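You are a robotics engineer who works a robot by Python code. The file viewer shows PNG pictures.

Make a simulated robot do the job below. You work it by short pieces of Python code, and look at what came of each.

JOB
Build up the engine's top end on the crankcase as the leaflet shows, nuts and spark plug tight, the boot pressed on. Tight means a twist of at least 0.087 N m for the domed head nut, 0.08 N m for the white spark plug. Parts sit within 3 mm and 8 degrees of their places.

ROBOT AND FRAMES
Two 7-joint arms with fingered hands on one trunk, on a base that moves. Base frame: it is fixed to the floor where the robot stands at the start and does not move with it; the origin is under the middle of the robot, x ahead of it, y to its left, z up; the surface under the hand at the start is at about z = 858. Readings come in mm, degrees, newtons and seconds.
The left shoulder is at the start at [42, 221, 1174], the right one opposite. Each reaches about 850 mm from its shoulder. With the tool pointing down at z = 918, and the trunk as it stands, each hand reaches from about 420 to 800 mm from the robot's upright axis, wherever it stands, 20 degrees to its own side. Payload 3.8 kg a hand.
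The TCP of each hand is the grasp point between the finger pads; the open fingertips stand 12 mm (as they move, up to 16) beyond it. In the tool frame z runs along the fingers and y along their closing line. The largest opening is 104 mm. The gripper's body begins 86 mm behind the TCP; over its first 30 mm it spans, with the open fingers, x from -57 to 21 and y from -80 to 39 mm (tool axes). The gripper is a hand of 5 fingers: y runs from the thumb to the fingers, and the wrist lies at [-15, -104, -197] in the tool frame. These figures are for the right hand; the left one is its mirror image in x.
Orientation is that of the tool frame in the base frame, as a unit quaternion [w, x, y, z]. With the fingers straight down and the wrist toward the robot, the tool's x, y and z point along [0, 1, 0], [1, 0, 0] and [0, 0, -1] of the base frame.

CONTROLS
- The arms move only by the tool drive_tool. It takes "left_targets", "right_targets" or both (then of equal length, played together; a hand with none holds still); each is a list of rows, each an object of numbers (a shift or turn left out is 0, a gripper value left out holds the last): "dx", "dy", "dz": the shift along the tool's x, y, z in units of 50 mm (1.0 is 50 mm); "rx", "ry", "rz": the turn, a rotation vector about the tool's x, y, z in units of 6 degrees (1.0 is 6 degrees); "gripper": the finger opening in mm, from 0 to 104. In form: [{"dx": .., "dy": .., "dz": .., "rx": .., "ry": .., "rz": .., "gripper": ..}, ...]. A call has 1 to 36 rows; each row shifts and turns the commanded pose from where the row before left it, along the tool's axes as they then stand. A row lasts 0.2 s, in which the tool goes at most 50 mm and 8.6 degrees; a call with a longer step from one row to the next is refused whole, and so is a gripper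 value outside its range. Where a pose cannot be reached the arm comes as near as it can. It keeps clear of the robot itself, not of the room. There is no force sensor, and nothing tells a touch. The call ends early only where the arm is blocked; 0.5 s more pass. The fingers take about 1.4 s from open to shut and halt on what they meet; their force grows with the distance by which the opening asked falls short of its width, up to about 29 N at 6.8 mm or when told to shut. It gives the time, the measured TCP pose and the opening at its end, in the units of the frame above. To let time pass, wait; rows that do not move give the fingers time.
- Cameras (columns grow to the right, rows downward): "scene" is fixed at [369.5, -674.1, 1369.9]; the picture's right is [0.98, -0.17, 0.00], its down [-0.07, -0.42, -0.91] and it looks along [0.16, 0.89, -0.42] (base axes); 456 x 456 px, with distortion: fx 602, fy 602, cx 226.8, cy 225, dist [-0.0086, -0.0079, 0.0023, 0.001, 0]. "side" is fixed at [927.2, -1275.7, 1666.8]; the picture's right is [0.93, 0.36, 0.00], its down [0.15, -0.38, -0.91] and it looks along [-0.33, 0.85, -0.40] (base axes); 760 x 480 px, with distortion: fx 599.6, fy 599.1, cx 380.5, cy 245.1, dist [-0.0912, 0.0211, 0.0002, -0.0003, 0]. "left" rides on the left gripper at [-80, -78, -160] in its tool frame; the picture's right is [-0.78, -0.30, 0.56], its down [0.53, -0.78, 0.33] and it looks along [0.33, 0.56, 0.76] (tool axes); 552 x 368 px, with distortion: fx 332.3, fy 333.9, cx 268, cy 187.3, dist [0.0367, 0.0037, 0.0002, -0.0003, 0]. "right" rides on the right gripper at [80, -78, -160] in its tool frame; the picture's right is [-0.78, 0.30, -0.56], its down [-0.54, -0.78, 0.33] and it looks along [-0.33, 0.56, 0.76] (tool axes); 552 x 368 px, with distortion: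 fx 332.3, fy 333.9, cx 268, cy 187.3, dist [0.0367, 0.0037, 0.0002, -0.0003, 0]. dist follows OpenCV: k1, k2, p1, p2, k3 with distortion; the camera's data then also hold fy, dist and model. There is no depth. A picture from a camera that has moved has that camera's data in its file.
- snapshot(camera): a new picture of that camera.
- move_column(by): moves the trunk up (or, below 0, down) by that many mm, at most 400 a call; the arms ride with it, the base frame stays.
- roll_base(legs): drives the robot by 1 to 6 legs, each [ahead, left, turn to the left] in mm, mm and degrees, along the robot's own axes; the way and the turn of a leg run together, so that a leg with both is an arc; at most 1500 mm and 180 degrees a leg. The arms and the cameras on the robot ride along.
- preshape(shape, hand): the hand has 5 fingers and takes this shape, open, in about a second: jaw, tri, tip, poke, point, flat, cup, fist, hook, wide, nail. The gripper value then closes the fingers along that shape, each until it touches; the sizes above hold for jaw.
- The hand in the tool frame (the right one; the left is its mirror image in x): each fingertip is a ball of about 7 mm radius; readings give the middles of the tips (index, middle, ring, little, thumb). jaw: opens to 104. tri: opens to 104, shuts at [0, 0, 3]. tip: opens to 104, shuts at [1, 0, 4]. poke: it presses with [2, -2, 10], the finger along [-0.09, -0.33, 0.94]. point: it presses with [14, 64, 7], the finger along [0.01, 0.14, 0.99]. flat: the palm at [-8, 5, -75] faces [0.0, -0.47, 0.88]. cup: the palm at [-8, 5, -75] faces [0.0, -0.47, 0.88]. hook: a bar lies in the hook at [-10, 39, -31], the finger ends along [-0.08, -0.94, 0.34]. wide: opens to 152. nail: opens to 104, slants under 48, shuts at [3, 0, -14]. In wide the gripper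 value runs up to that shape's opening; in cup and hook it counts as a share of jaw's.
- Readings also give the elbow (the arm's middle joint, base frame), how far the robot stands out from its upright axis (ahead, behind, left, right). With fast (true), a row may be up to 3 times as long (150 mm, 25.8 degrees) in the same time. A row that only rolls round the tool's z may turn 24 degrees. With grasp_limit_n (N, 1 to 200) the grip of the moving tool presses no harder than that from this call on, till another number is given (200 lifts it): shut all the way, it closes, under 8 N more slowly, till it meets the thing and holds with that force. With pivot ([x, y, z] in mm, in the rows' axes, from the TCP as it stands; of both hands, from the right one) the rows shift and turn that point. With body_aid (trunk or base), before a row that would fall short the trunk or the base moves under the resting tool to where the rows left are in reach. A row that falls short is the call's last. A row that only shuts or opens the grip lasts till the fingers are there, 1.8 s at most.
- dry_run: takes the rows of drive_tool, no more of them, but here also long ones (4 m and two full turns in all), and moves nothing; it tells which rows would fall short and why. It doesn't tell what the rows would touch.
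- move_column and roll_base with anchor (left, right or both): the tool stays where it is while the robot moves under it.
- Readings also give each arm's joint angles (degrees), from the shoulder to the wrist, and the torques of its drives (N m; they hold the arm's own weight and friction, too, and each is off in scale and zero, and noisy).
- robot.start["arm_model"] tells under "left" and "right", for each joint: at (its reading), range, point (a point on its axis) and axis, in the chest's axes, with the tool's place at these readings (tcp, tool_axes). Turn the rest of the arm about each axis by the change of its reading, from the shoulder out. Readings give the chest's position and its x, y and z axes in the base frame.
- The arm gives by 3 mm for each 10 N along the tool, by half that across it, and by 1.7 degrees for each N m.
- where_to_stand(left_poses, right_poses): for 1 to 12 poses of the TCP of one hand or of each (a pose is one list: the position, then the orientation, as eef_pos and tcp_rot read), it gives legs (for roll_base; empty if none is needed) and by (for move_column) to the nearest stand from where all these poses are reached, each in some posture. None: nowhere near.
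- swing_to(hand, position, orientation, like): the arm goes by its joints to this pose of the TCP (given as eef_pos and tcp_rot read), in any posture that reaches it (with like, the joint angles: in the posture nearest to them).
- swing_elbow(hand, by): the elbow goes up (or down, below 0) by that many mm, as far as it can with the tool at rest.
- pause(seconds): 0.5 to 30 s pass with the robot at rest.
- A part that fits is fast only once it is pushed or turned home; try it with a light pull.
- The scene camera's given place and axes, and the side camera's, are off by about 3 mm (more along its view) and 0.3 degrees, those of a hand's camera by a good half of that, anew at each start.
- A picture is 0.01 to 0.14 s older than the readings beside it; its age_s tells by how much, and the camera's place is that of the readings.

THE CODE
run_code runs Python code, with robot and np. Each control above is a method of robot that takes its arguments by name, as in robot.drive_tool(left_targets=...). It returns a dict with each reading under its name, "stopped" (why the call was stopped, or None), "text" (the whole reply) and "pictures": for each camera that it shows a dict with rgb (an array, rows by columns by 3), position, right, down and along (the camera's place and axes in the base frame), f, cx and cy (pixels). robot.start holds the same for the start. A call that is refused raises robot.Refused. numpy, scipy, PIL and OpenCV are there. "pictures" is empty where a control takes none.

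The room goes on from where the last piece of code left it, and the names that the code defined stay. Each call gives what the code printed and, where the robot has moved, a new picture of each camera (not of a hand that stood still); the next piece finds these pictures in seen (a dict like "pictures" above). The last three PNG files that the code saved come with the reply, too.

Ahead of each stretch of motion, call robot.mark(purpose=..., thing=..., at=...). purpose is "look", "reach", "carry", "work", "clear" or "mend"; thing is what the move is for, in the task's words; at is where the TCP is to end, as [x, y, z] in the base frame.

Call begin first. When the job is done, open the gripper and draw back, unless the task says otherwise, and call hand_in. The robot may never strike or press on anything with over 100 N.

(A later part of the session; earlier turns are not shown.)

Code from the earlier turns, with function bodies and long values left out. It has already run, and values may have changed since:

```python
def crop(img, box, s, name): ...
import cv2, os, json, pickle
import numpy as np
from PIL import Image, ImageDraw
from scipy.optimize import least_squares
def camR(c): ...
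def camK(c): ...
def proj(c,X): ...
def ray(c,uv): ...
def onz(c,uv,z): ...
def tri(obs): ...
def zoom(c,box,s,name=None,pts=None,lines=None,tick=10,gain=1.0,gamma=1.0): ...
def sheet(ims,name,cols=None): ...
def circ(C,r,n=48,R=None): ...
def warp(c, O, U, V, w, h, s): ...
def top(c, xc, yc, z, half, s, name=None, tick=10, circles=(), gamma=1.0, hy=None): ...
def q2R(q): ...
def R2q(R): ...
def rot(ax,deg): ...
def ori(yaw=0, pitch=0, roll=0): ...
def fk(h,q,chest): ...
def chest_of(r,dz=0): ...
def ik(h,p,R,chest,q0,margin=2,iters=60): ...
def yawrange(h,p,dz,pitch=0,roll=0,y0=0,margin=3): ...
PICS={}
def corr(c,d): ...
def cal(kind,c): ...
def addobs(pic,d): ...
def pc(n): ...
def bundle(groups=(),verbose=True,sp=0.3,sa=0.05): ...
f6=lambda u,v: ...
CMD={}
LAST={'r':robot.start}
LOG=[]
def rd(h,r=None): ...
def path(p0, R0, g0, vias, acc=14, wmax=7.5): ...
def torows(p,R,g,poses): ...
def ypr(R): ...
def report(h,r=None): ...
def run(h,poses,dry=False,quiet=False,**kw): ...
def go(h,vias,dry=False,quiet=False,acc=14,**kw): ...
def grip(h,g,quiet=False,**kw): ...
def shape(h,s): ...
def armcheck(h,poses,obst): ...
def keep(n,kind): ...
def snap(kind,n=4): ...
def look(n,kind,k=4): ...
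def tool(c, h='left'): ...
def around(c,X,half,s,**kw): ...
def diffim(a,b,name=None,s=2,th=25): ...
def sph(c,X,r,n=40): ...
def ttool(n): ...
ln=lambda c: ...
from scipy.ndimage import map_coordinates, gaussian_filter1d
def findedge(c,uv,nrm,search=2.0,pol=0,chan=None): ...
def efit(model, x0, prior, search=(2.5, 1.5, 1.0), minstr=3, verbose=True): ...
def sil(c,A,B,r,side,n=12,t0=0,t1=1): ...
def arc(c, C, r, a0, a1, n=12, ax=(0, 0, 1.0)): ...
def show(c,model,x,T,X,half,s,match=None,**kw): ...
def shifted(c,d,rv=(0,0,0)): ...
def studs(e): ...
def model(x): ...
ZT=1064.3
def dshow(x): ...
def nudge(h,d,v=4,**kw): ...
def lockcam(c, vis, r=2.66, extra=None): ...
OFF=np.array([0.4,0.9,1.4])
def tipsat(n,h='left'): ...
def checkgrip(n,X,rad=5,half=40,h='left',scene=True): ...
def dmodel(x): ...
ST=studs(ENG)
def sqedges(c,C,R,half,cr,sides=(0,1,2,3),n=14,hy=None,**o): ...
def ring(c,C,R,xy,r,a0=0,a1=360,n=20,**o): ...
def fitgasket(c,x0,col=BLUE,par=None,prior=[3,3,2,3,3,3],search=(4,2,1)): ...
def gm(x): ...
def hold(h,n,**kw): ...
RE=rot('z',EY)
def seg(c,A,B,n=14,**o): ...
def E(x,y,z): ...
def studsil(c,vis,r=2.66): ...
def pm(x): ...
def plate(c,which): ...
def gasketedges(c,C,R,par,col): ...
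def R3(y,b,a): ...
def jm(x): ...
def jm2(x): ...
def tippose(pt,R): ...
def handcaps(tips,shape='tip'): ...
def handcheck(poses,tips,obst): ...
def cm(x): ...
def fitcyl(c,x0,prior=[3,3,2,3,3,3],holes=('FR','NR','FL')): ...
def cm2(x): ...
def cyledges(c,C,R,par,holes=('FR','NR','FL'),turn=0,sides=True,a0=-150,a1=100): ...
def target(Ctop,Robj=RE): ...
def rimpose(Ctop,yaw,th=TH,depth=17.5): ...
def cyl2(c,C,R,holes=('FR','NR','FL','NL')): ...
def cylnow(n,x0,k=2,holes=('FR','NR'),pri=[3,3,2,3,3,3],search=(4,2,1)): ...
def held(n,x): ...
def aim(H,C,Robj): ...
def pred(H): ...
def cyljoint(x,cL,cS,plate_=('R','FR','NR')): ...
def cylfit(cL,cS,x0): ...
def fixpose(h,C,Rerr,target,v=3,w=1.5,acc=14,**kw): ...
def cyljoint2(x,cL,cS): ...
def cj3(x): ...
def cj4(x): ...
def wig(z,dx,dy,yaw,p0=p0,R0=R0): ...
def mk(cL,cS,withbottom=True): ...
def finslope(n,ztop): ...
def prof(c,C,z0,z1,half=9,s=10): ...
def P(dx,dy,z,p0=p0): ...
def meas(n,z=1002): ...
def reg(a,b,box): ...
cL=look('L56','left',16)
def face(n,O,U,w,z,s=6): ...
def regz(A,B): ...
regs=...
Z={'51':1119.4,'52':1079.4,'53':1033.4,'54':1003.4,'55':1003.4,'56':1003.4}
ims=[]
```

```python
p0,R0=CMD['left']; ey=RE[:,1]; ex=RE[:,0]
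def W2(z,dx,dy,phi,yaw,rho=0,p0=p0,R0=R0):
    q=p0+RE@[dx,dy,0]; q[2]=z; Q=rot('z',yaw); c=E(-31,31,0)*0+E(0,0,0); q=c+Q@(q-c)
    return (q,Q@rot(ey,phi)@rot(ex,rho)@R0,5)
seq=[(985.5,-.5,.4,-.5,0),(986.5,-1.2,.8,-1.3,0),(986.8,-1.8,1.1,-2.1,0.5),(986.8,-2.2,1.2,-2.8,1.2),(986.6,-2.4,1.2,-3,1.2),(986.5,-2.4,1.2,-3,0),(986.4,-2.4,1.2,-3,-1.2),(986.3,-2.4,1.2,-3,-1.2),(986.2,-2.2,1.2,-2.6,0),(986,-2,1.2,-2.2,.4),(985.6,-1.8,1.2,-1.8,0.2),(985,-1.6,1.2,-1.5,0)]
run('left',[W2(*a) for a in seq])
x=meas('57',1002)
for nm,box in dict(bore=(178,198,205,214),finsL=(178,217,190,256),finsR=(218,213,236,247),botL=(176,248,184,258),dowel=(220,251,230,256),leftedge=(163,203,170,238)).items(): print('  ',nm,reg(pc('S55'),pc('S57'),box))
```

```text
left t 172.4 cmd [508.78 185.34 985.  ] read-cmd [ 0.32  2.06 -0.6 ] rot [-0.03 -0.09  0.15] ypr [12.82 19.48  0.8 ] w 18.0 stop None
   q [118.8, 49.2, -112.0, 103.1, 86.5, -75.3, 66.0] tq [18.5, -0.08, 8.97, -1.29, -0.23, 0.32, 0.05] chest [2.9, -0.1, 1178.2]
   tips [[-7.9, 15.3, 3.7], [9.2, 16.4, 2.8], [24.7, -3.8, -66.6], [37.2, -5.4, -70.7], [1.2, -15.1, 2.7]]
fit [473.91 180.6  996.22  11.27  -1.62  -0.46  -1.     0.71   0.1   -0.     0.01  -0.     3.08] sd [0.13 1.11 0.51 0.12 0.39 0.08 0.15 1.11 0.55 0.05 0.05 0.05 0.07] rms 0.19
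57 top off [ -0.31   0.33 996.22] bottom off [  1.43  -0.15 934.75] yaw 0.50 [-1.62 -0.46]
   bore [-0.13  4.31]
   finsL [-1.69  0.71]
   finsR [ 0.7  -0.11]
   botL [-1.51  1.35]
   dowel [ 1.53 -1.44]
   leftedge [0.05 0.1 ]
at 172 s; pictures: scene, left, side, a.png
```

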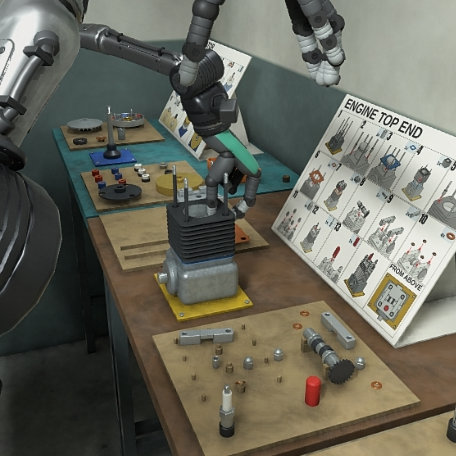

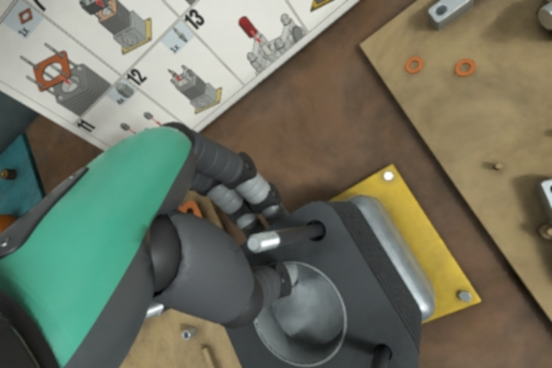

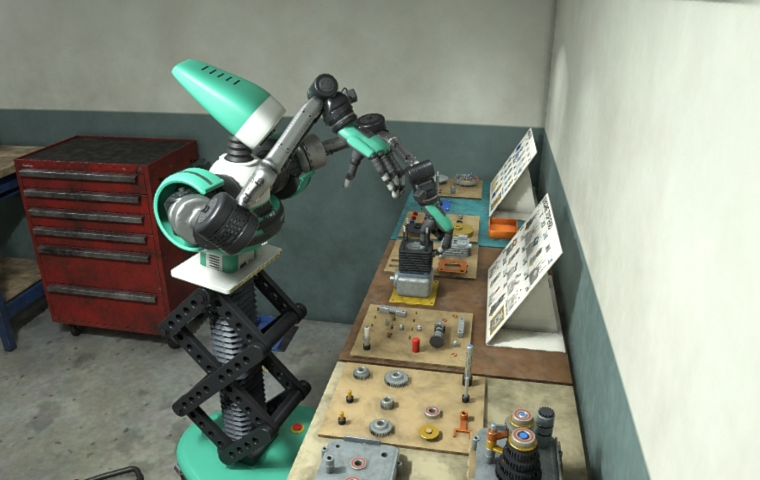

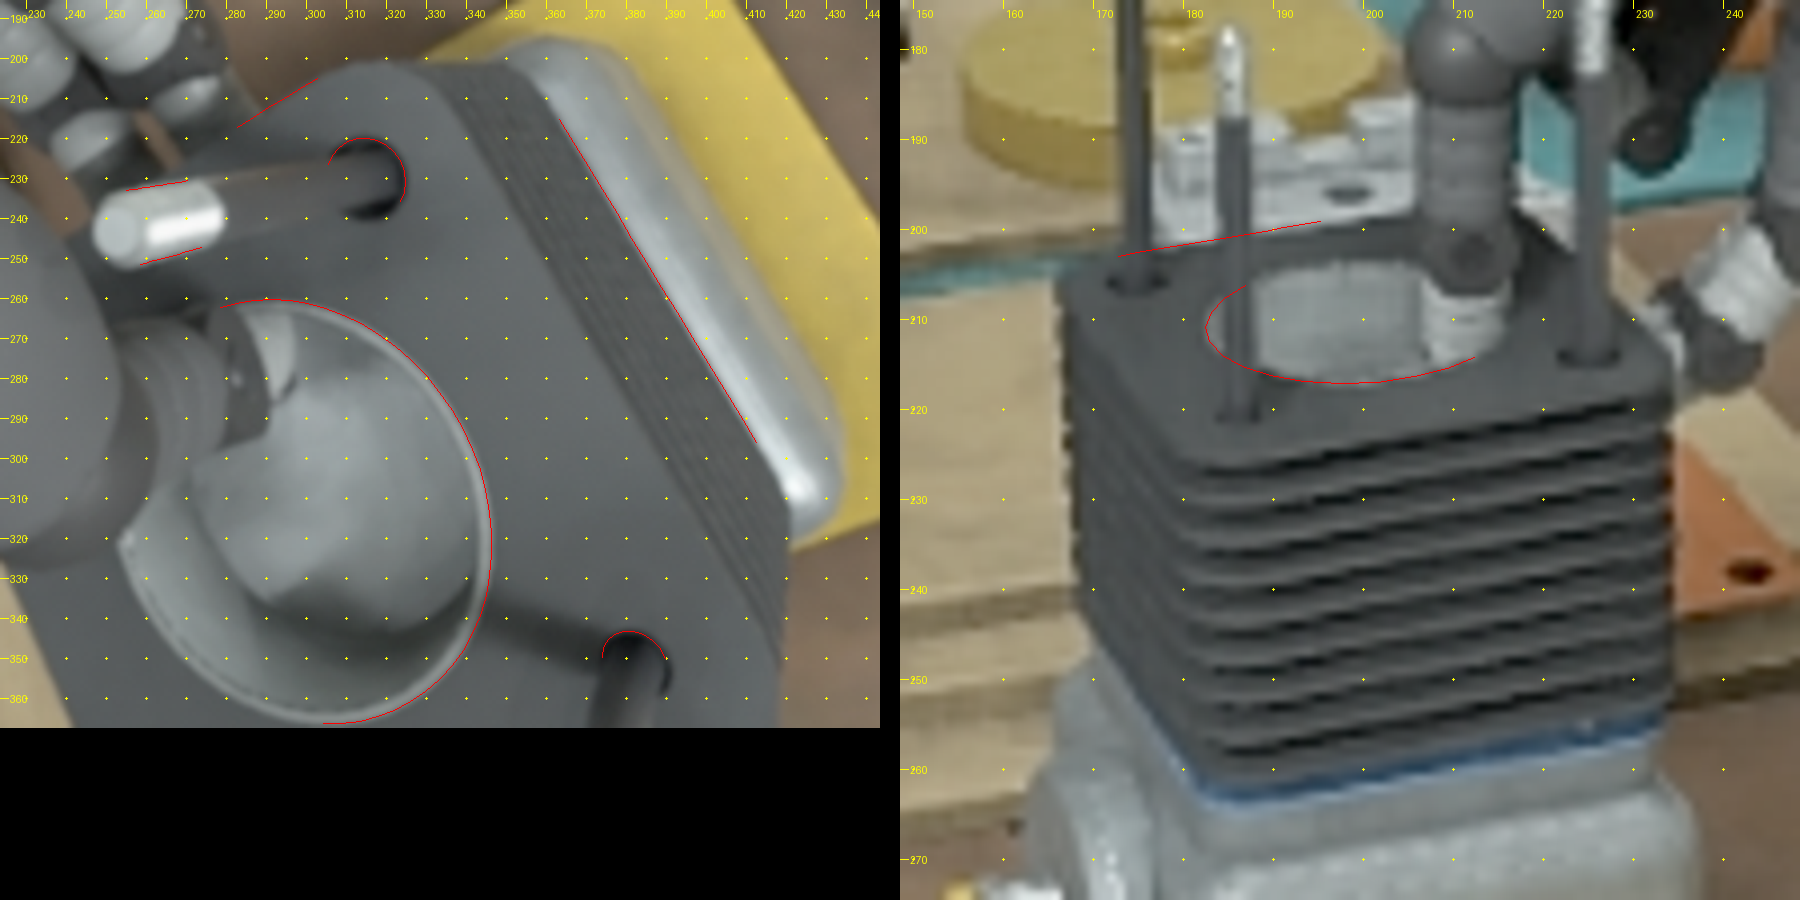

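```python
robot.mark(purpose='carry',thing='cylinder',at=[509.6,185.6,981.5])
p0,R0=CMD['left']
poses=[(p0+RE@[0.8*t,0,0]+[0,0,-3.4*t],rot(ey,1.3*t)@R0,5) for t in (.3,.7,1)]
run('left',poses)
robot.mark(purpose='clear',thing='cylinder',at=[509.6,185.6,981.5])
grip('left',34)
x=meas('58',992.5)
```

```text
left t 173.3 cmd [509.56 185.49 981.6 ] read-cmd [0.64 1.91 0.9 ] rot [-0.2   0.01  0.05] ypr [12.68 20.92  0.69] w 18.0 stop None
   q [119.5, 48.3, -113.2, 101.8, 88.6, -74.9, 64.8] tq [17.78, -0.25, 8.96, -1.56, 0.13, 0.26, 0.03] chest [4.0, 0.3, 1177.1]
   tips [[-7.9, 15.3, 3.7], [9.2, 16.4, 2.8], [24.7, -3.8, -66.6], [37.2, -5.4, -70.7], [1.2, -15.1, 2.7]]
left t 175.2 cmd [509.56 185.49 981.6 ] read-cmd [-0.06  3.01 -0.4 ] rot [-0.2   0.01  0.05] ypr [12.68 20.92  0.69] w 34.8 stop None
   q [119.1, 48.2, -113.2, 101.3, 88.6, -74.8, 64.5] tq [13.33, -0.91, 6.19, -0.93, -0.19, 0.19, -0.04] chest [3.3, 0.2, 1177.1]
   tips [[-8.6, 22.8, 4.6], [8.7, 23.3, 4.1], [24.7, -7.0, -55.9], [36.2, -7.6, -62.3], [-0.5, -25.2, 2.9]]
fit [473.63 180.32 990.82  10.45  -0.34   0.07   0.09   0.24   1.24  -0.01  -0.    -0.     2.99] sd [0.09 0.97 0.46 0.12 0.37 0.08 0.1  0.97 0.51 0.05 0.05 0.05 0.06] rms 0.19
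58 top off [ -0.64   0.1  990.82] bottom off [ -0.28   0.18 929.32] yaw -0.33 [-0.34  0.07]
at 175 s; pictures: scene, left, side, a.png
```

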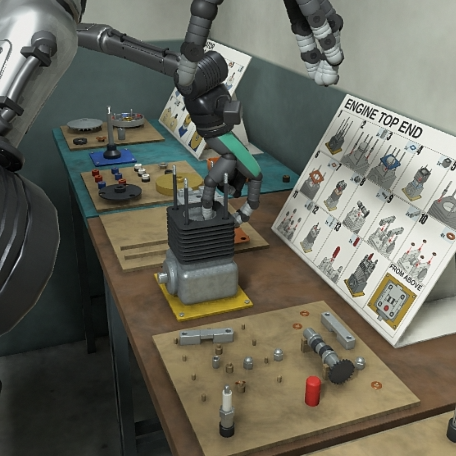

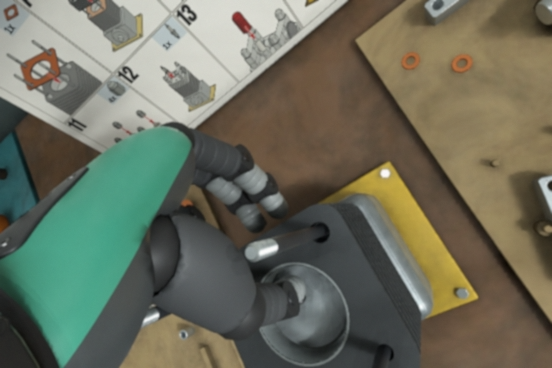

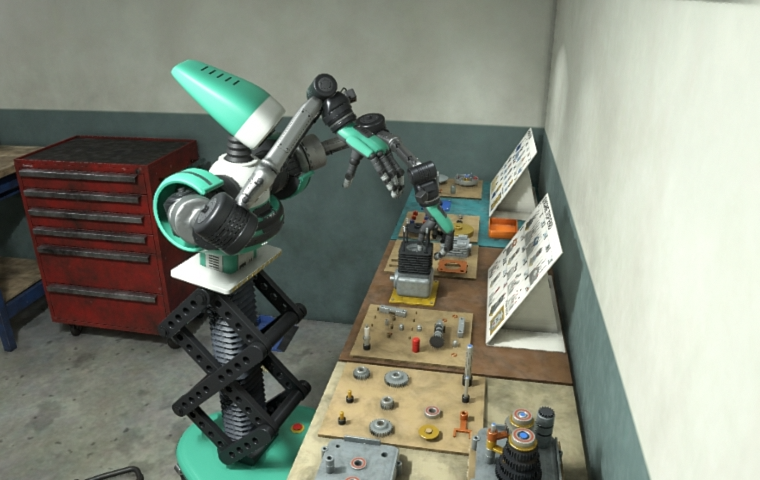

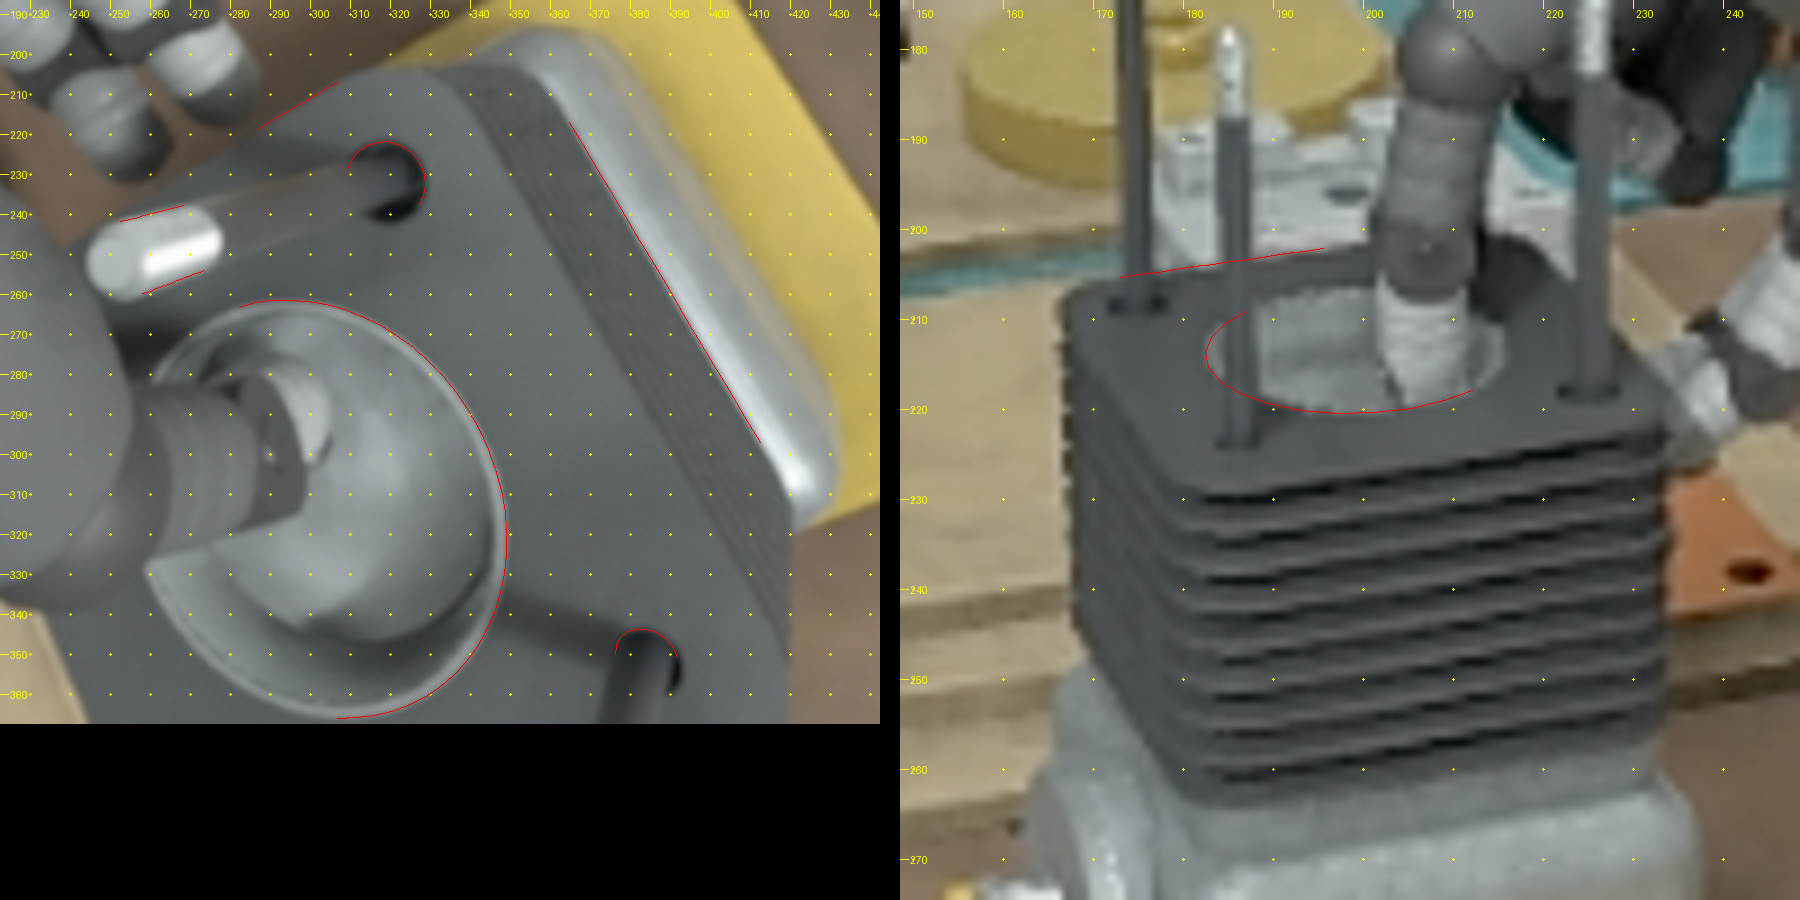

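```python
for i,(h,(p,R),g,r) in enumerate(LOG[:32]):
    print(i,p.round(1),ypr(R).round(1),g,'w',r[h+'_gripper_width'],'t',r['time_s'],np.array(r[h+'_fingertips'])[[0,1,4]].tolist())
cL=pc('L58')
for n in ('L51','L52','L53','L55','L58','L46','L45','L44','L40','L30','L31','L32'):
    c=pc(n); print(n,proj(c,[451.2,368.2,870]).round(),proj(c,[465.3,-30.3,870]).round())
sheet([around(pc(n),[451.2,368.2,866],25,9,lines=[proj(pc(n),circ([451.2,368.2,z],4.9)) for z in (858,872.2)]) for n in ('L55','L58','L57')]+[around(pc('S58'),[465.3,-30.3,866],25,9,lines=[proj(pc('S58'),circ([465.3,-30.3,z],4.9)) for z in (858,872.2)])],'a.png')
```

```text
0 [447.7 -45.6 905. ] [-45.   0.   0.] 30.0 w 30.0 t 4.5 [[0.3, 21.8, 3.7], [8.9, -3.7, -47.1], [0.2, -23.7, 2.7]]
1 [447.6 -45.4 869.8] [-45.   0.   0.] 20.0 w 16.4 t 5.7 [[-2.1, 6.2, 1.4], [9.5, -4.4, -52.7], [-1.5, -6.2, 0.6]]
2 [447.6 -45.4 869.8] [-45.   0.   0.] 0 w 0.3 t 6.4 [[-0.8, 6.5, 4.2], [9.2, -4.3, -46.7], [0.4, -7.2, 2.8]]
3 [444.5 -90.  930. ] [-15.   0.   0.] 26.000000000000007 w 27.5 t 8.3 [[0.3, 19.9, 3.8], [9.2, -4.3, -46.7], [0.0, -20.8, 2.9]]
4 [ 444.6 -105.   872. ] [-15.   0.   0.] 26.000000000000007 w 28.2 t 9.8 [[0.3, 19.9, 3.8], [9.2, -4.3, -46.7], [0.0, -20.8, 2.9]]
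5 [ 444.6 -105.   872. ] [-15.   0.   0.] 0 w 8.5 t 11.4 [[-1.1, 9.0, 4.0], [9.2, -3.9, -48.3], [0.2, -10.3, 2.3]]
6 [ 510.7  154.6 1083.5] [-15.   0.   0.] 0.0 w 3.7 t 14.7 [[-1.1, 9.0, 4.0], [8.1, -1.5, -56.6], [-0.7, -11.2, 3.6]]
7 [ 511.   156.9 1079.5] [-15.   0.   0.] 0.0 w 3.7 t 15.4 [[-1.1, 9.0, 4.0], [8.1, -1.5, -56.6], [-0.7, -11.2, 3.6]]
8 [ 511.7  157.  1067.5] [-15.   0.   0.] 0.0 w 5.0 t 17.0 [[-1.1, 9.0, 4.0], [8.1, -1.5, -56.6], [-1.1, -9.8, 3.1]]
9 [ 511.5  157.  1043.5] [-15.   0.   0.] 0.0 w 5.1 t 18.0 [[-1.1, 9.0, 4.0], [8.1, -1.5, -56.6], [-0.3, -11.2, 2.5]]
10 [ 511.5  157.  1043.5] [-15.   0.   0.] 24 w 22.4 t 19.7 [[-0.1, 18.1, 4.5], [9.2, -4.6, -46.8], [-1.0, -19.5, 3.1]]
11 [ 522.2 -102.4  871.3] [-15.   0.   0.] 24.0 w 22.5 t 23.5 [[-0.1, 18.1, 4.5], [9.2, -4.6, -46.8], [-1.0, -19.5, 3.1]]
12 [ 522.2 -102.4  871.3] [-15.   0.   0.] 0 w 1.1 t 25.0 [[-2.1, 10.1, 4.4], [8.7, -3.6, -52.5], [1.0, -11.1, 3.3]]
13 [ 438.7  205.7 1080.5] [-15.   0.   0.] 0.0 w 1.1 t 28.8 [[-2.1, 10.1, 4.4], [8.8, -2.7, -55.9], [-0.8, -10.7, 2.8]]
14 [ 439.4  206.5 1070.5] [-15.   0.   0.] 0.0 w 0.0 t 30.1 [[-2.1, 7.7, 5.3], [8.8, -2.7, -55.9], [-1.9, -11.8, 3.5]]
15 [ 439.2  205.8 1043.5] [-15.   0.   0.] 0.0 w 0.0 t 31.1 [[-0.9, 9.4, 5.1], [8.8, -2.7, -55.9], [-1.3, -11.3, 3.6]]
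16 [ 439.2  205.8 1043.5] [-15.   0.   0.] 24 w 24.3 t 32.9 [[0.4, 20.0, 4.3], [8.1, -3.8, -49.0], [0.2, -20.1, 3.4]]
17 [395.4 314.9 925. ] [10.9  0.   0. ] 104.0 w 97.0 t 35.6 [[-0.4, 56.7, 3.3], [7.4, -3.6, -47.4], [0.5, -57.8, 2.0]]
18 [394.8 323.2 869.3] [10.6 -1.  -0. ] 104.0 w 98.4 t 38.3 [[-9.5, 57.5, 2.7], [8.8, 58.6, 4.7], [0.4, -59.1, 1.7]]
19 [394.8 323.2 869.3] [10.6 -1.  -0. ] 0 w 85.2 t 39.4 [[-8.3, 53.6, 4.2], [8.5, 51.6, 3.8], [-0.4, -45.4, 3.5]]
20 [ 469.8  185.9 1071.5] [10.  -1.2 -0. ] 0.0 w 8.2 t 43.0 [[-7.7, 14.7, 4.1], [9.1, 4.4, 4.0], [-0.2, -11.8, 2.6]]
21 [383.2 309.1 925. ] [27.8 -0.8  0. ] 104.0 w 96.2 t 46.0 [[-8.9, 56.9, 3.1], [10.0, 59.1, 3.9], [-0.1, -57.4, 1.3]]
22 [382.2 309.9 868.9] [28.2 -0.8  0. ] 104.0 w 97.9 t 51.5 [[-1.0, 57.7, 2.1], [9.2, -3.8, -47.3], [-0.5, -59.0, 0.2]]
23 [382.2 309.9 868.9] [28.2 -0.8  0. ] 82 w 89.6 t 54.4 [[0.1, 49.6, 4.8], [9.1, -4.2, -53.2], [0.6, -48.8, 4.0]]
24 [382.2 309.9 880.9] [28.2 -0.8  0. ] 82.0 w 87.9 t 55.6 [[0.1, 49.6, 4.8], [9.2, -3.8, -55.3], [0.6, -48.8, 4.0]]
25 [ 473.7  180.1 1070.4] [10.6 -2.   0. ] 82.0 w 87.9 t 59.8 [[-0.2, 49.2, 5.2], [9.2, -3.8, -55.3], [0.6, -48.8, 4.0]]
26 [ 472.8  179.9 1067.4] [10.2 -2.2  0.1] 82.0 w 87.9 t 60.6 [[-0.2, 49.2, 5.2], [9.2, -3.8, -55.3], [0.6, -48.8, 4.0]]
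27 [ 473.2  180.1 1047.4] [10.2 -2.2  0.1] 82.0 w 87.9 t 62.3 [[-0.2, 49.2, 5.2], [9.2, -3.8, -55.3], [0.6, -48.8, 4.0]]
28 [ 473.2  180.1 1047.4] [10.2 -2.2  0.1] 104 w 95.0 t 67.5 [[-0.2, 58.3, 3.0], [8.9, -4.2, -47.0], [0.0, -58.7, 2.2]]
29 [472.3  95.3 945.4] [ 62. -12.   0.] 104.0 w 95.0 t 78.5 [[0.4, 54.2, 4.3], [8.9, -4.2, -47.0], [0.0, -58.7, 2.2]]
30 [475.5  97.2 937.4] [ 62. -12.   0.] 104.0 w 95.0 t 82.9 [[0.4, 54.2, 4.3], [8.9, -4.2, -47.0], [0.0, -58.7, 2.2]]
31 [402.1 430.2 962. ] [-4.5  0.   0. ] 104.0 w 95.0 t 90.1 [[0.4, 54.2, 4.3], [8.9, -4.2, -47.0], [0.0, -58.7, 2.2]]
L51 [245. 300.] [605. 196.]
L52 [229. 308.] [627. 194.]
L53 [210. 319.] [667. 193.]
L55 [192. 331.] [703. 191.]
L58 [185. 335.] [706. 194.]
L46 [343. 199.] [ 4417. -1265.]
L45 [305. 158.] [ 615. -810.]
L44 [305. 158.] [ 615. -810.]
L40 [298. 158.] [  665. -1010.]
L30 [351. 151.] [ 1918. -1091.]
L31 [360. 162.] [1735. -891.]
L32 [251. 217.] [153.   3.]
at 175 s; pictures: a.png
```

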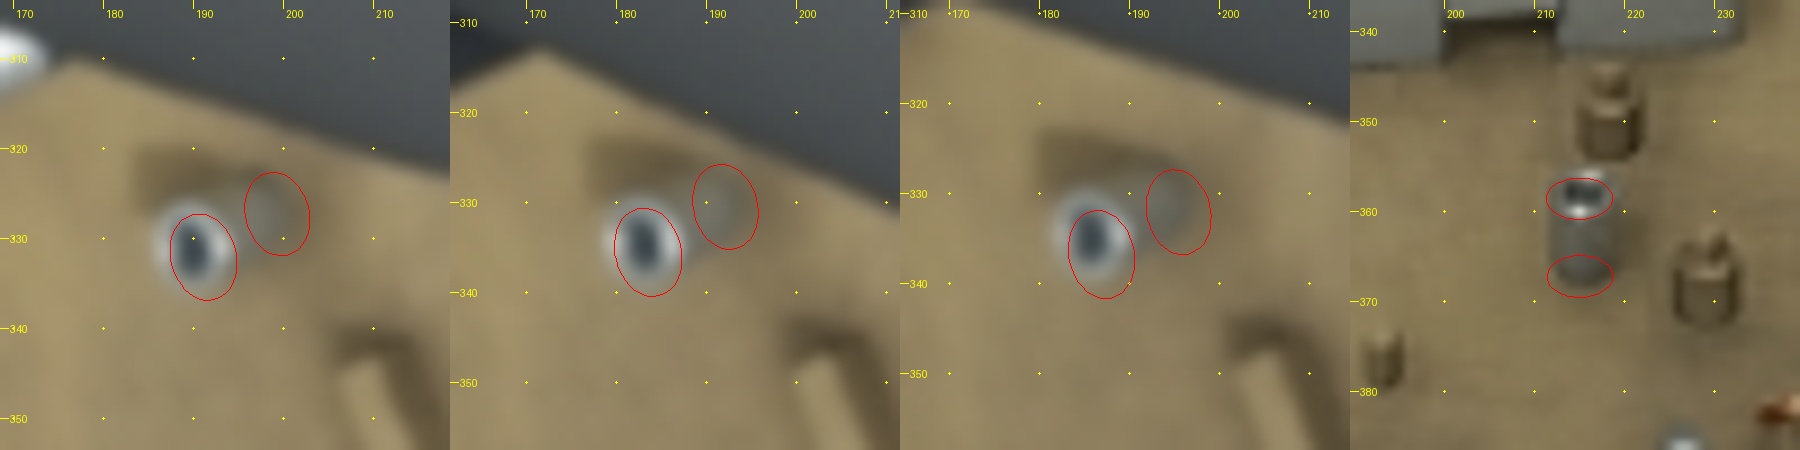

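```python
ns=['L30','L31','L32','L40','L45','L46','L53','L55','L58']
X=np.array([451.2,368.2,872.2])
sheet([top(pc(n),X[0],X[1],872.2,20,10,circles=[(X[0],X[1],4.9)],gamma=.8) for n in ns],'a.png',5)
```

```text
at 175 s; pictures: a.png
```

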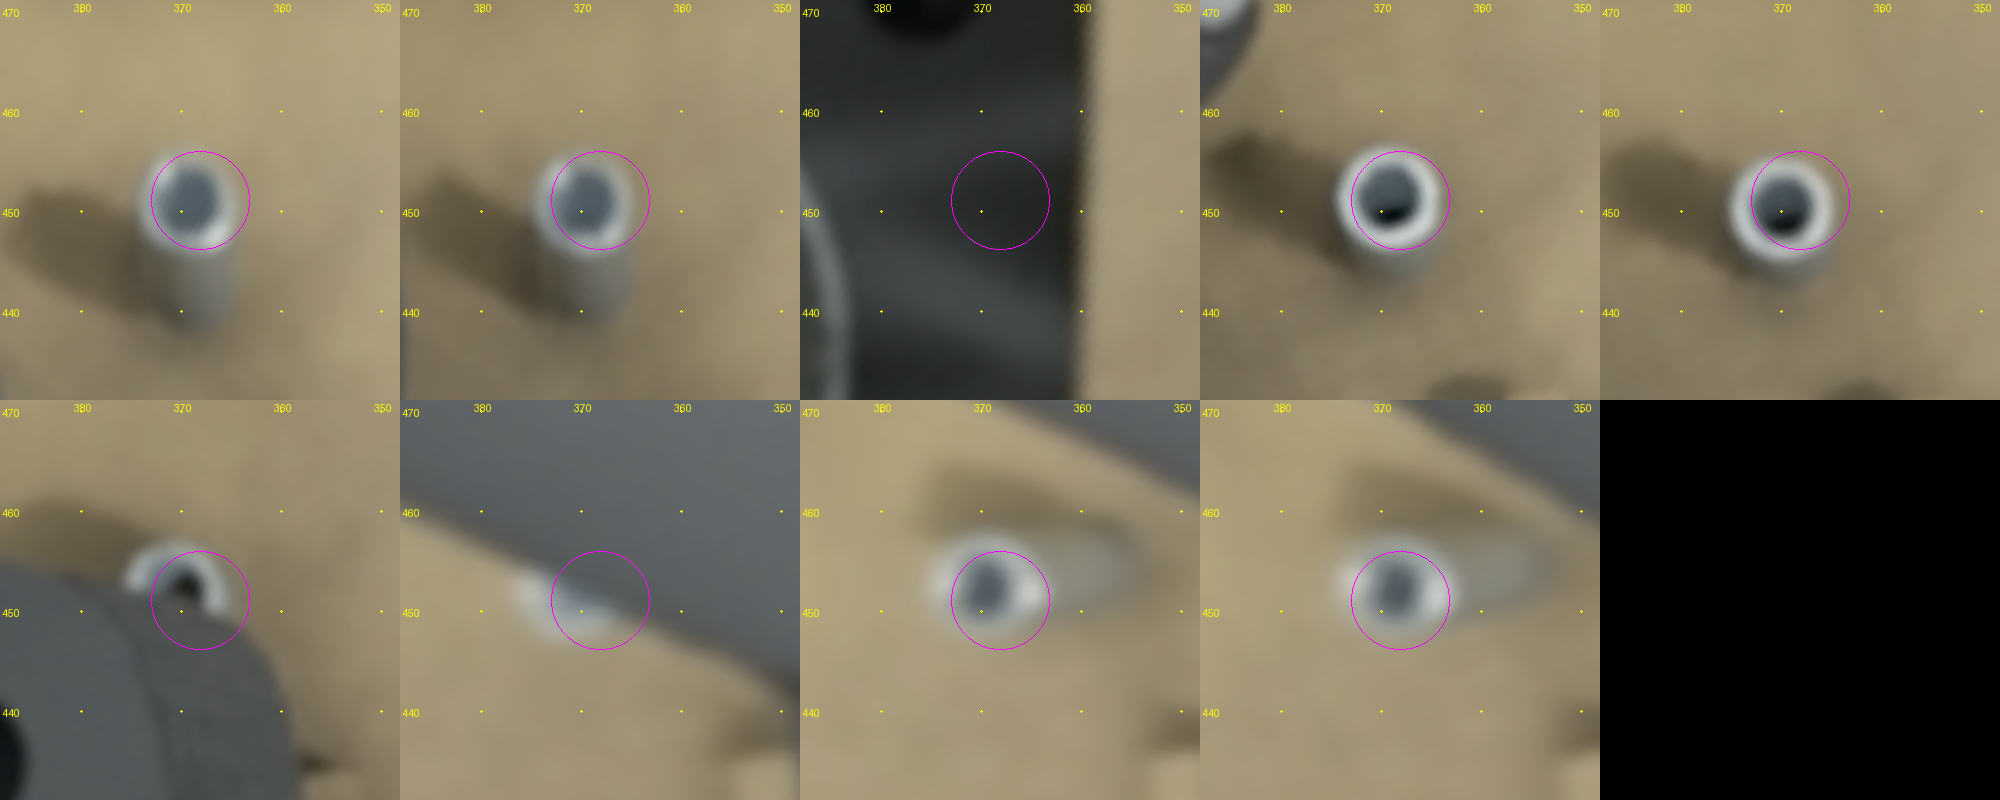

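```python
def mark(p,t,at): robot.mark(purpose=p,thing=t,at=[float(v) for v in at])
p0,R0=CMD['left']
mark('clear','cylinder',[505,190,1095])
go('left',[dict(p=p0+[0,0,30],v=25,b=10),dict(p=p0+[0,0,100],v=35,b=12),dict(p=[503,200,1097],R=ori(8,-15),v=35)],grasp_limit_n=5)
DD=np.array([451.3,369.6]); g=np.r_[DD-OFF[:2],871.3]
mark('reach','dowel',g)
shape('left','tip')
go('left',[dict(p=[470,300,1085],R=ori(-5,-5),g=24,b=60),dict(p=g+[0,0,70],R=ori(-15),b=40),dict(p=g+[0,0,20],v=25,b=5),dict(p=g,v=9)])
cL,cS=checkgrip('59',np.r_[DD,872.2])
```

```text
left t 176.9 cmd [ 503.  200. 1097.] read-cmd [3.3 2.8 1.6] rot [ 0.1  -0.17  0.09] ypr [ 8.11 14.82  0.07] w 34.8 stop None
   q [130.0, 52.4, -107.0, 102.6, 93.0, -83.1, 56.7] tq [12.23, -1.3, 6.13, -1.42, -0.34, 0.31, -0.05] chest [4.5, -0.2, 1175.3]
   tips [[-8.6, 22.8, 4.6], [8.7, 23.3, 4.1], [24.7, -7.0, -55.9], [36.2, -7.6, -62.3], [-0.5, -25.2, 2.9]]
left t 177.8 cmd [ 503.  200. 1097.] read-cmd [2.8 2.8 1.4] rot [ 0.01 -0.09  0.1 ] ypr [ 8.1  14.91 -0.  ] w 90.4 stop None
   q [129.9, 52.3, -107.0, 102.7, 93.1, -83.1, 56.8] tq [12.67, -1.61, 5.98, -1.35, -0.3, 0.22, -0.03] chest [4.2, 0.2, 1175.3]
   tips [[-1.4, 58.0, 2.6], [9.3, -3.4, -45.5], [24.7, -7.0, -55.9], [36.2, -7.6, -62.3], [-0.5, -58.5, 2.3]]
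left t 181.0 cmd [450.9 368.7 871.3] read-cmd [0.6 3.7 2.9] rot [0.11 0.23 0.21] ypr [-14.79   0.25   0.05] w 23.2 stop None
   q [108.2, 93.3, -119.1, 116.0, 72.6, -38.6, 14.5] tq [6.96, -0.96, 6.07, 0.8, -0.14, 0.64, 0.02] chest [1.7, 0.5, 1178.2]
   tips [[-1.6, 18.9, 4.1], [8.5, -3.9, -46.9], [25.5, -6.7, -55.5], [36.2, -7.6, -62.3], [-0.2, -19.8, 1.8]]
cam tcp [451.19 372.41 873.85] minus cmd [0.29 3.71 2.55]
at 181 s; pictures: scene, left, side, a.png
```

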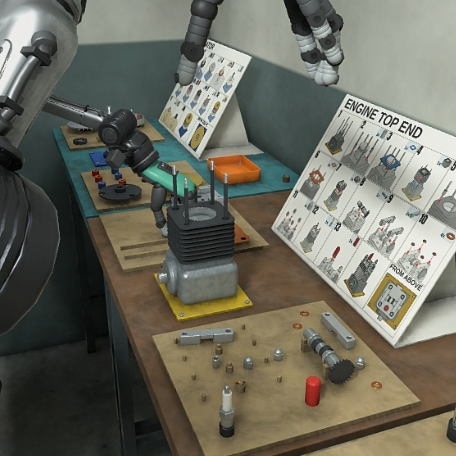

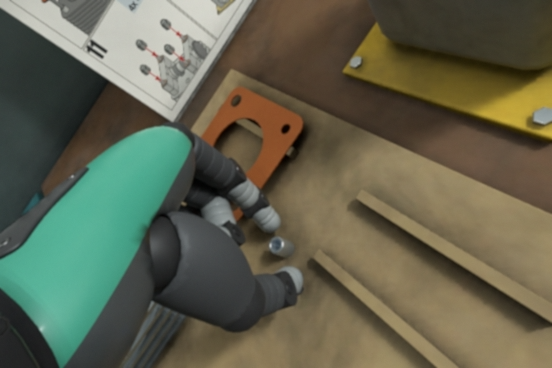

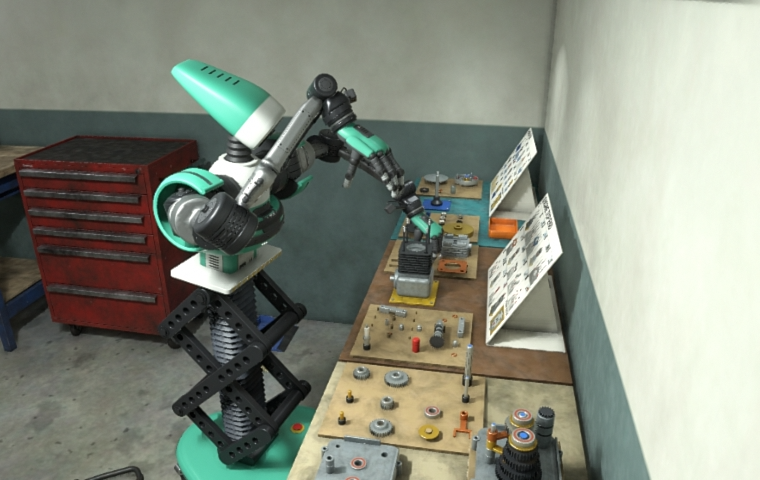

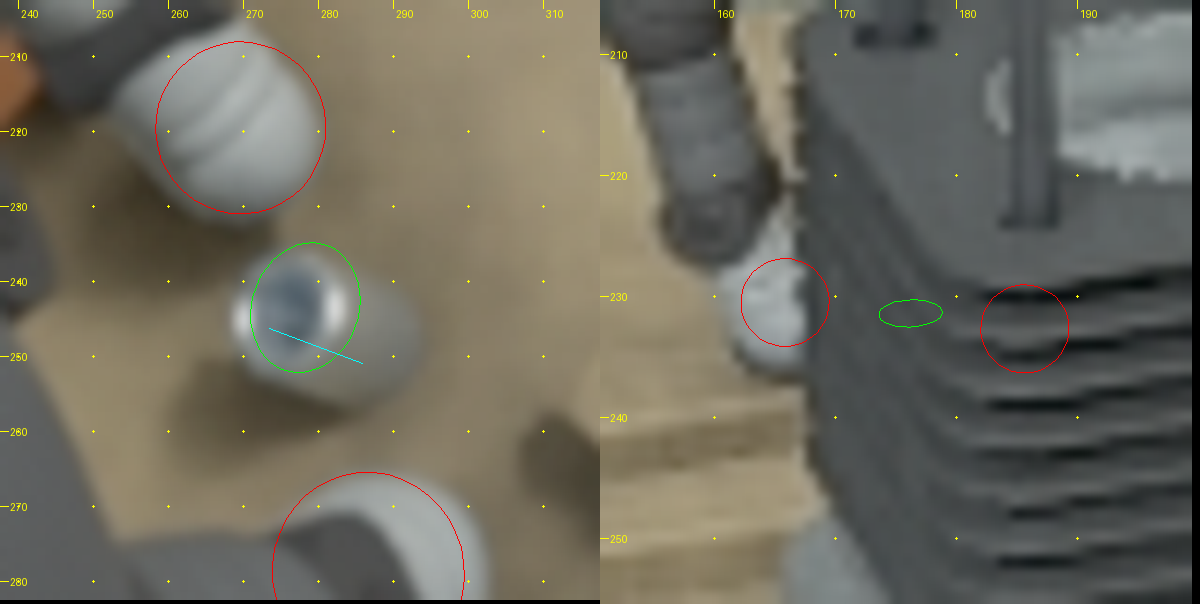

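```python
def intool(n,uv,zt,h='left'):
    c=pc(n); p,R=tool(PICS[n][1],h); o=R.T@(c['position']-p); d=R.T@ray(c,uv); return o+d*(zt-o[2])/d[2]
for zt in (0.8,1.8,2.8): print(intool('L59',(276.3,243.8),zt))
print([ (r['left_eef_pos']-p).round(1).tolist() for h,(p,R),g,r in LOG[-14:]])
print(LAST['r']['text'])
```

```text
[-1.93  0.8   0.8 ]
[-1.44  1.31  1.8 ]
[-0.96  1.81  2.8 ]
[[-0.2, 0.3, -0.5], [-0.8, 1.3, 0.3], [-0.3, 1.9, 0.9], [0.7, 1.5, 0.8], [-0.2, 2.2, -0.1], [-0.0, 1.8, 2.1], [-0.5, 2.8, 6.3], [0.8, 1.3, 4.5], [-0.5, 2.5, 4.4], [0.3, 2.1, -0.6], [0.6, 1.9, 0.9], [-0.1, 3.0, -0.4], [3.3, 2.8, 1.6], [0.6, 3.7, 2.9]]
time_s: 181.0
left_eef_pos: [451.5, 372.4, 874.2]
left_tcp_rot: [-0.002, 0.792, 0.61, -0.001]
left_gripper_width: 23.2
left_shape: tip
left_fingertips: [[-1.6, 18.9, 4.1], [8.5, -3.9, -46.9], [25.5, -6.7, -55.5], [36.2, -7.6, -62.3], [-0.2, -19.8, 1.8]]
left_joint angles: [108.2, 93.3, -119.1, 116.0, 72.6, -38.6, 14.5]
left_joint torques: [6.96, -0.96, 6.07, 0.8, -0.14, 0.64, 0.02]
left_elbow: [52.2, 511.7, 1161.5]
right_eef_pos: [480.8, -160.1, 1272.0]
right_tcp_rot: [-0.001, 0.707, 0.707, -0.001]
right_gripper_width: 103.6
right_shape: jaw
right_fingertips: [[6.1, 57.8, 2.8], [-11.3, 58.6, 3.4], [-27.8, 59.0, -0.3], [-43.0, 56.6, -19.1], [-0.5, -58.7, 1.0]]
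right_joint angles: [109.2, 40.2, -53.2, 99.2, -106.0, 112.3, -130.1]
right_joint torques: [11.6, -2.34, 4.16, -1.64, -0.51, -0.5, -0.12]
right_elbow: [270.5, -391.4, 1242.3]
left joints allow a turn about the tool's z of: [180.0, -150.0]
trunk travel left (down, up): [-250.0, 206.0]
robot x, y, heading: [-1.4, 1.1, 0.0]
stands out: [557.0, 321.0, 578.0, 471.0]
chest position: [1.7, 0.5, 1178.2]
chest axes: [[0.9936, 0.0, -0.1132], [0.0, 1.0, -0.0001], [0.1132, 0.0001, 0.9936]]
at 181 s; pictures: none, as the robot has not moved
```

```python
nudge('left',[1.1,-1.0,-1.0],quiet=True)
grip('left',0,grasp_limit_n=5)
mark('carry','dowel',[*ST['NL'],1043.5])
cL=look('L60','left')
sheet([around(cL,np.r_[DD,872.2],40,9,gamma=.8)],'a.png')
```

```text
left t 183.1 cmd [452.  367.7 870.3] read-cmd [0.2 3.1 1.4] rot [0.18 0.14 0.21] ypr [-14.79   0.18   0.14] w 1.8 stop None
   q [108.0, 93.0, -119.2, 115.9, 72.2, -38.4, 15.0] tq [7.2, -0.92, 6.13, 0.72, -0.03, 0.62, -0.01] chest [1.5, 0.3, 1178.2]
   tips [[-1.0, 9.1, 4.5], [7.7, -3.8, -51.9], [25.2, -6.7, -60.7], [36.4, -7.1, -67.0], [0.3, -10.0, 2.9]]
at 183 s; pictures: scene, left, side, a.png
```

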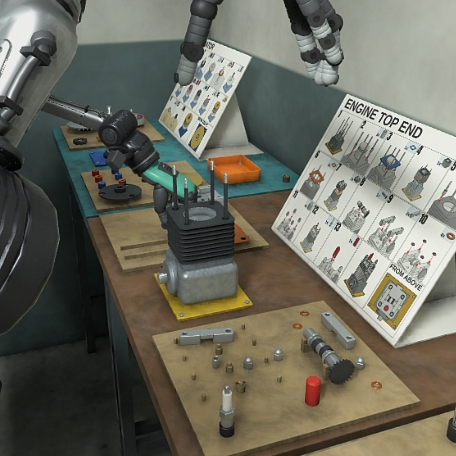

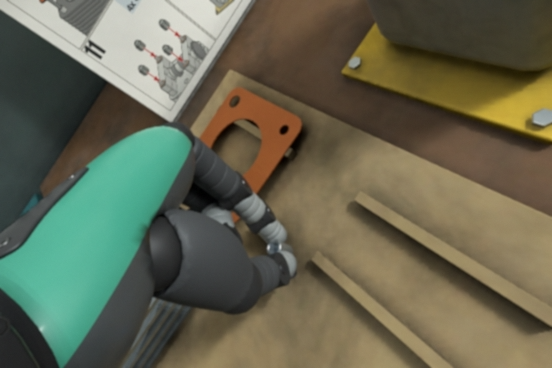

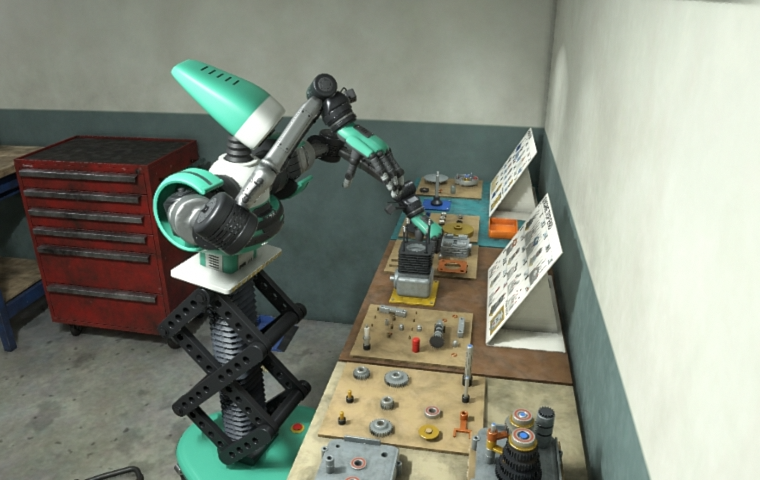

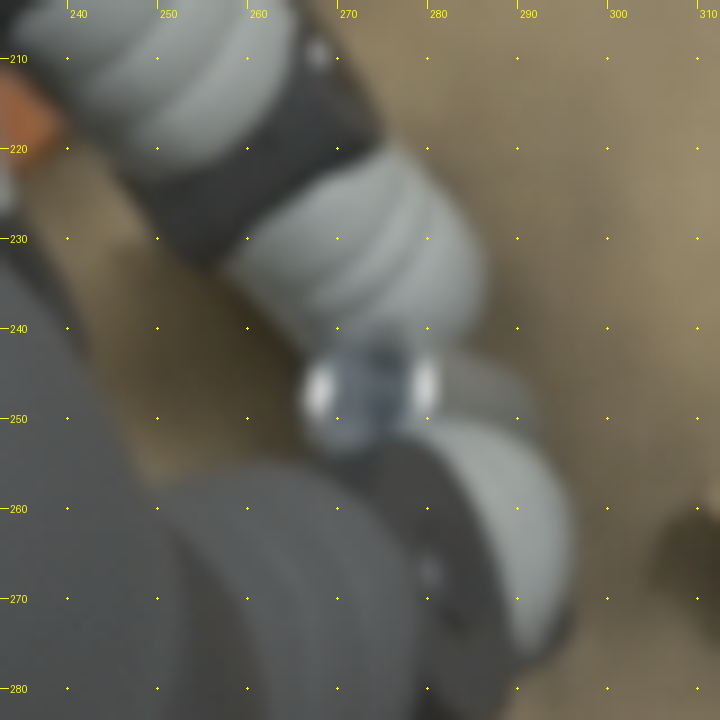

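```python
OFF=np.array([0.6,2.6,1.7])
p0,R0=CMD['left']; t=np.r_[ST['NL'],1082.5]-OFF+[0.5,0.3,0]
go('left',[dict(p=p0+[0,0,16],v=8,b=6),dict(p=p0+[0,-10,130],b=60),dict(p=t+[2,45,16],b=35),dict(p=t+[0,0,8],v=20,b=6),dict(p=t,v=6)],acc=10)
cL=look('L61','left',8); cS=look('S61','scene',8); p,R=tool(PICS['L61'][1]); print(p)
x,T=efit(dmodel,[*(p+[-0.3,-0.6,-13.6]),0,0,4.9,14],[2,2,2,3,3,.1,.5],search=(3,2,1))
print('bottom vs stud',x[:3]-np.r_[ST['NL'],ZT])
X=np.r_[ST['NL'],ZT+5]
stud=lambda c:[(proj(c,circ(np.r_[ST['NL'],ZT-1],3)),1),(proj(c,sil(c,[*ST['NL'],1045],[*ST['NL'],ZT],3,1)),1),(proj(c,sil(c,[*ST['NL'],1045],[*ST['NL'],ZT],3,-1)),1)]
sheet([around(c,X,h,420/h,gamma=.7,lines=[proj(it[0],it[1]) for it in dshow(x) if it[0] is c]+stud(c)) for c,h in ((cL,36),(cS,18))],'a.png')
```

```text
left t 186.5 cmd [ 437.85  202.74 1080.8 ] read-cmd [-0.75  1.96  3.1 ] rot [0.11 0.23 0.3 ] ypr [-14.7    0.25   0.05] w 1.8 stop None
   q [124.7, 75.0, -99.4, 129.9, 82.6, -71.3, 43.2] tq [8.53, -2.09, 5.76, -1.21, -0.39, 0.58, -0.03] chest [2.9, -0.3, 1181.0]
   tips [[-1.0, 9.1, 4.5], [8.8, -3.2, -56.9], [25.2, -5.7, -64.1], [35.8, -5.1, -69.1], [0.3, -10.0, 2.9]]
[ 437.72  203.83 1083.98]
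fit [ 437.13  203.89 1070.44   -1.32   -0.79    4.86   13.87] sd [0.28 0.18 0.41 2.18 1.67 0.1  0.43] rms 0.12
bottom vs stud [-0.82 -1.16  6.14]
at 187 s; pictures: scene, left, side, a.png
```

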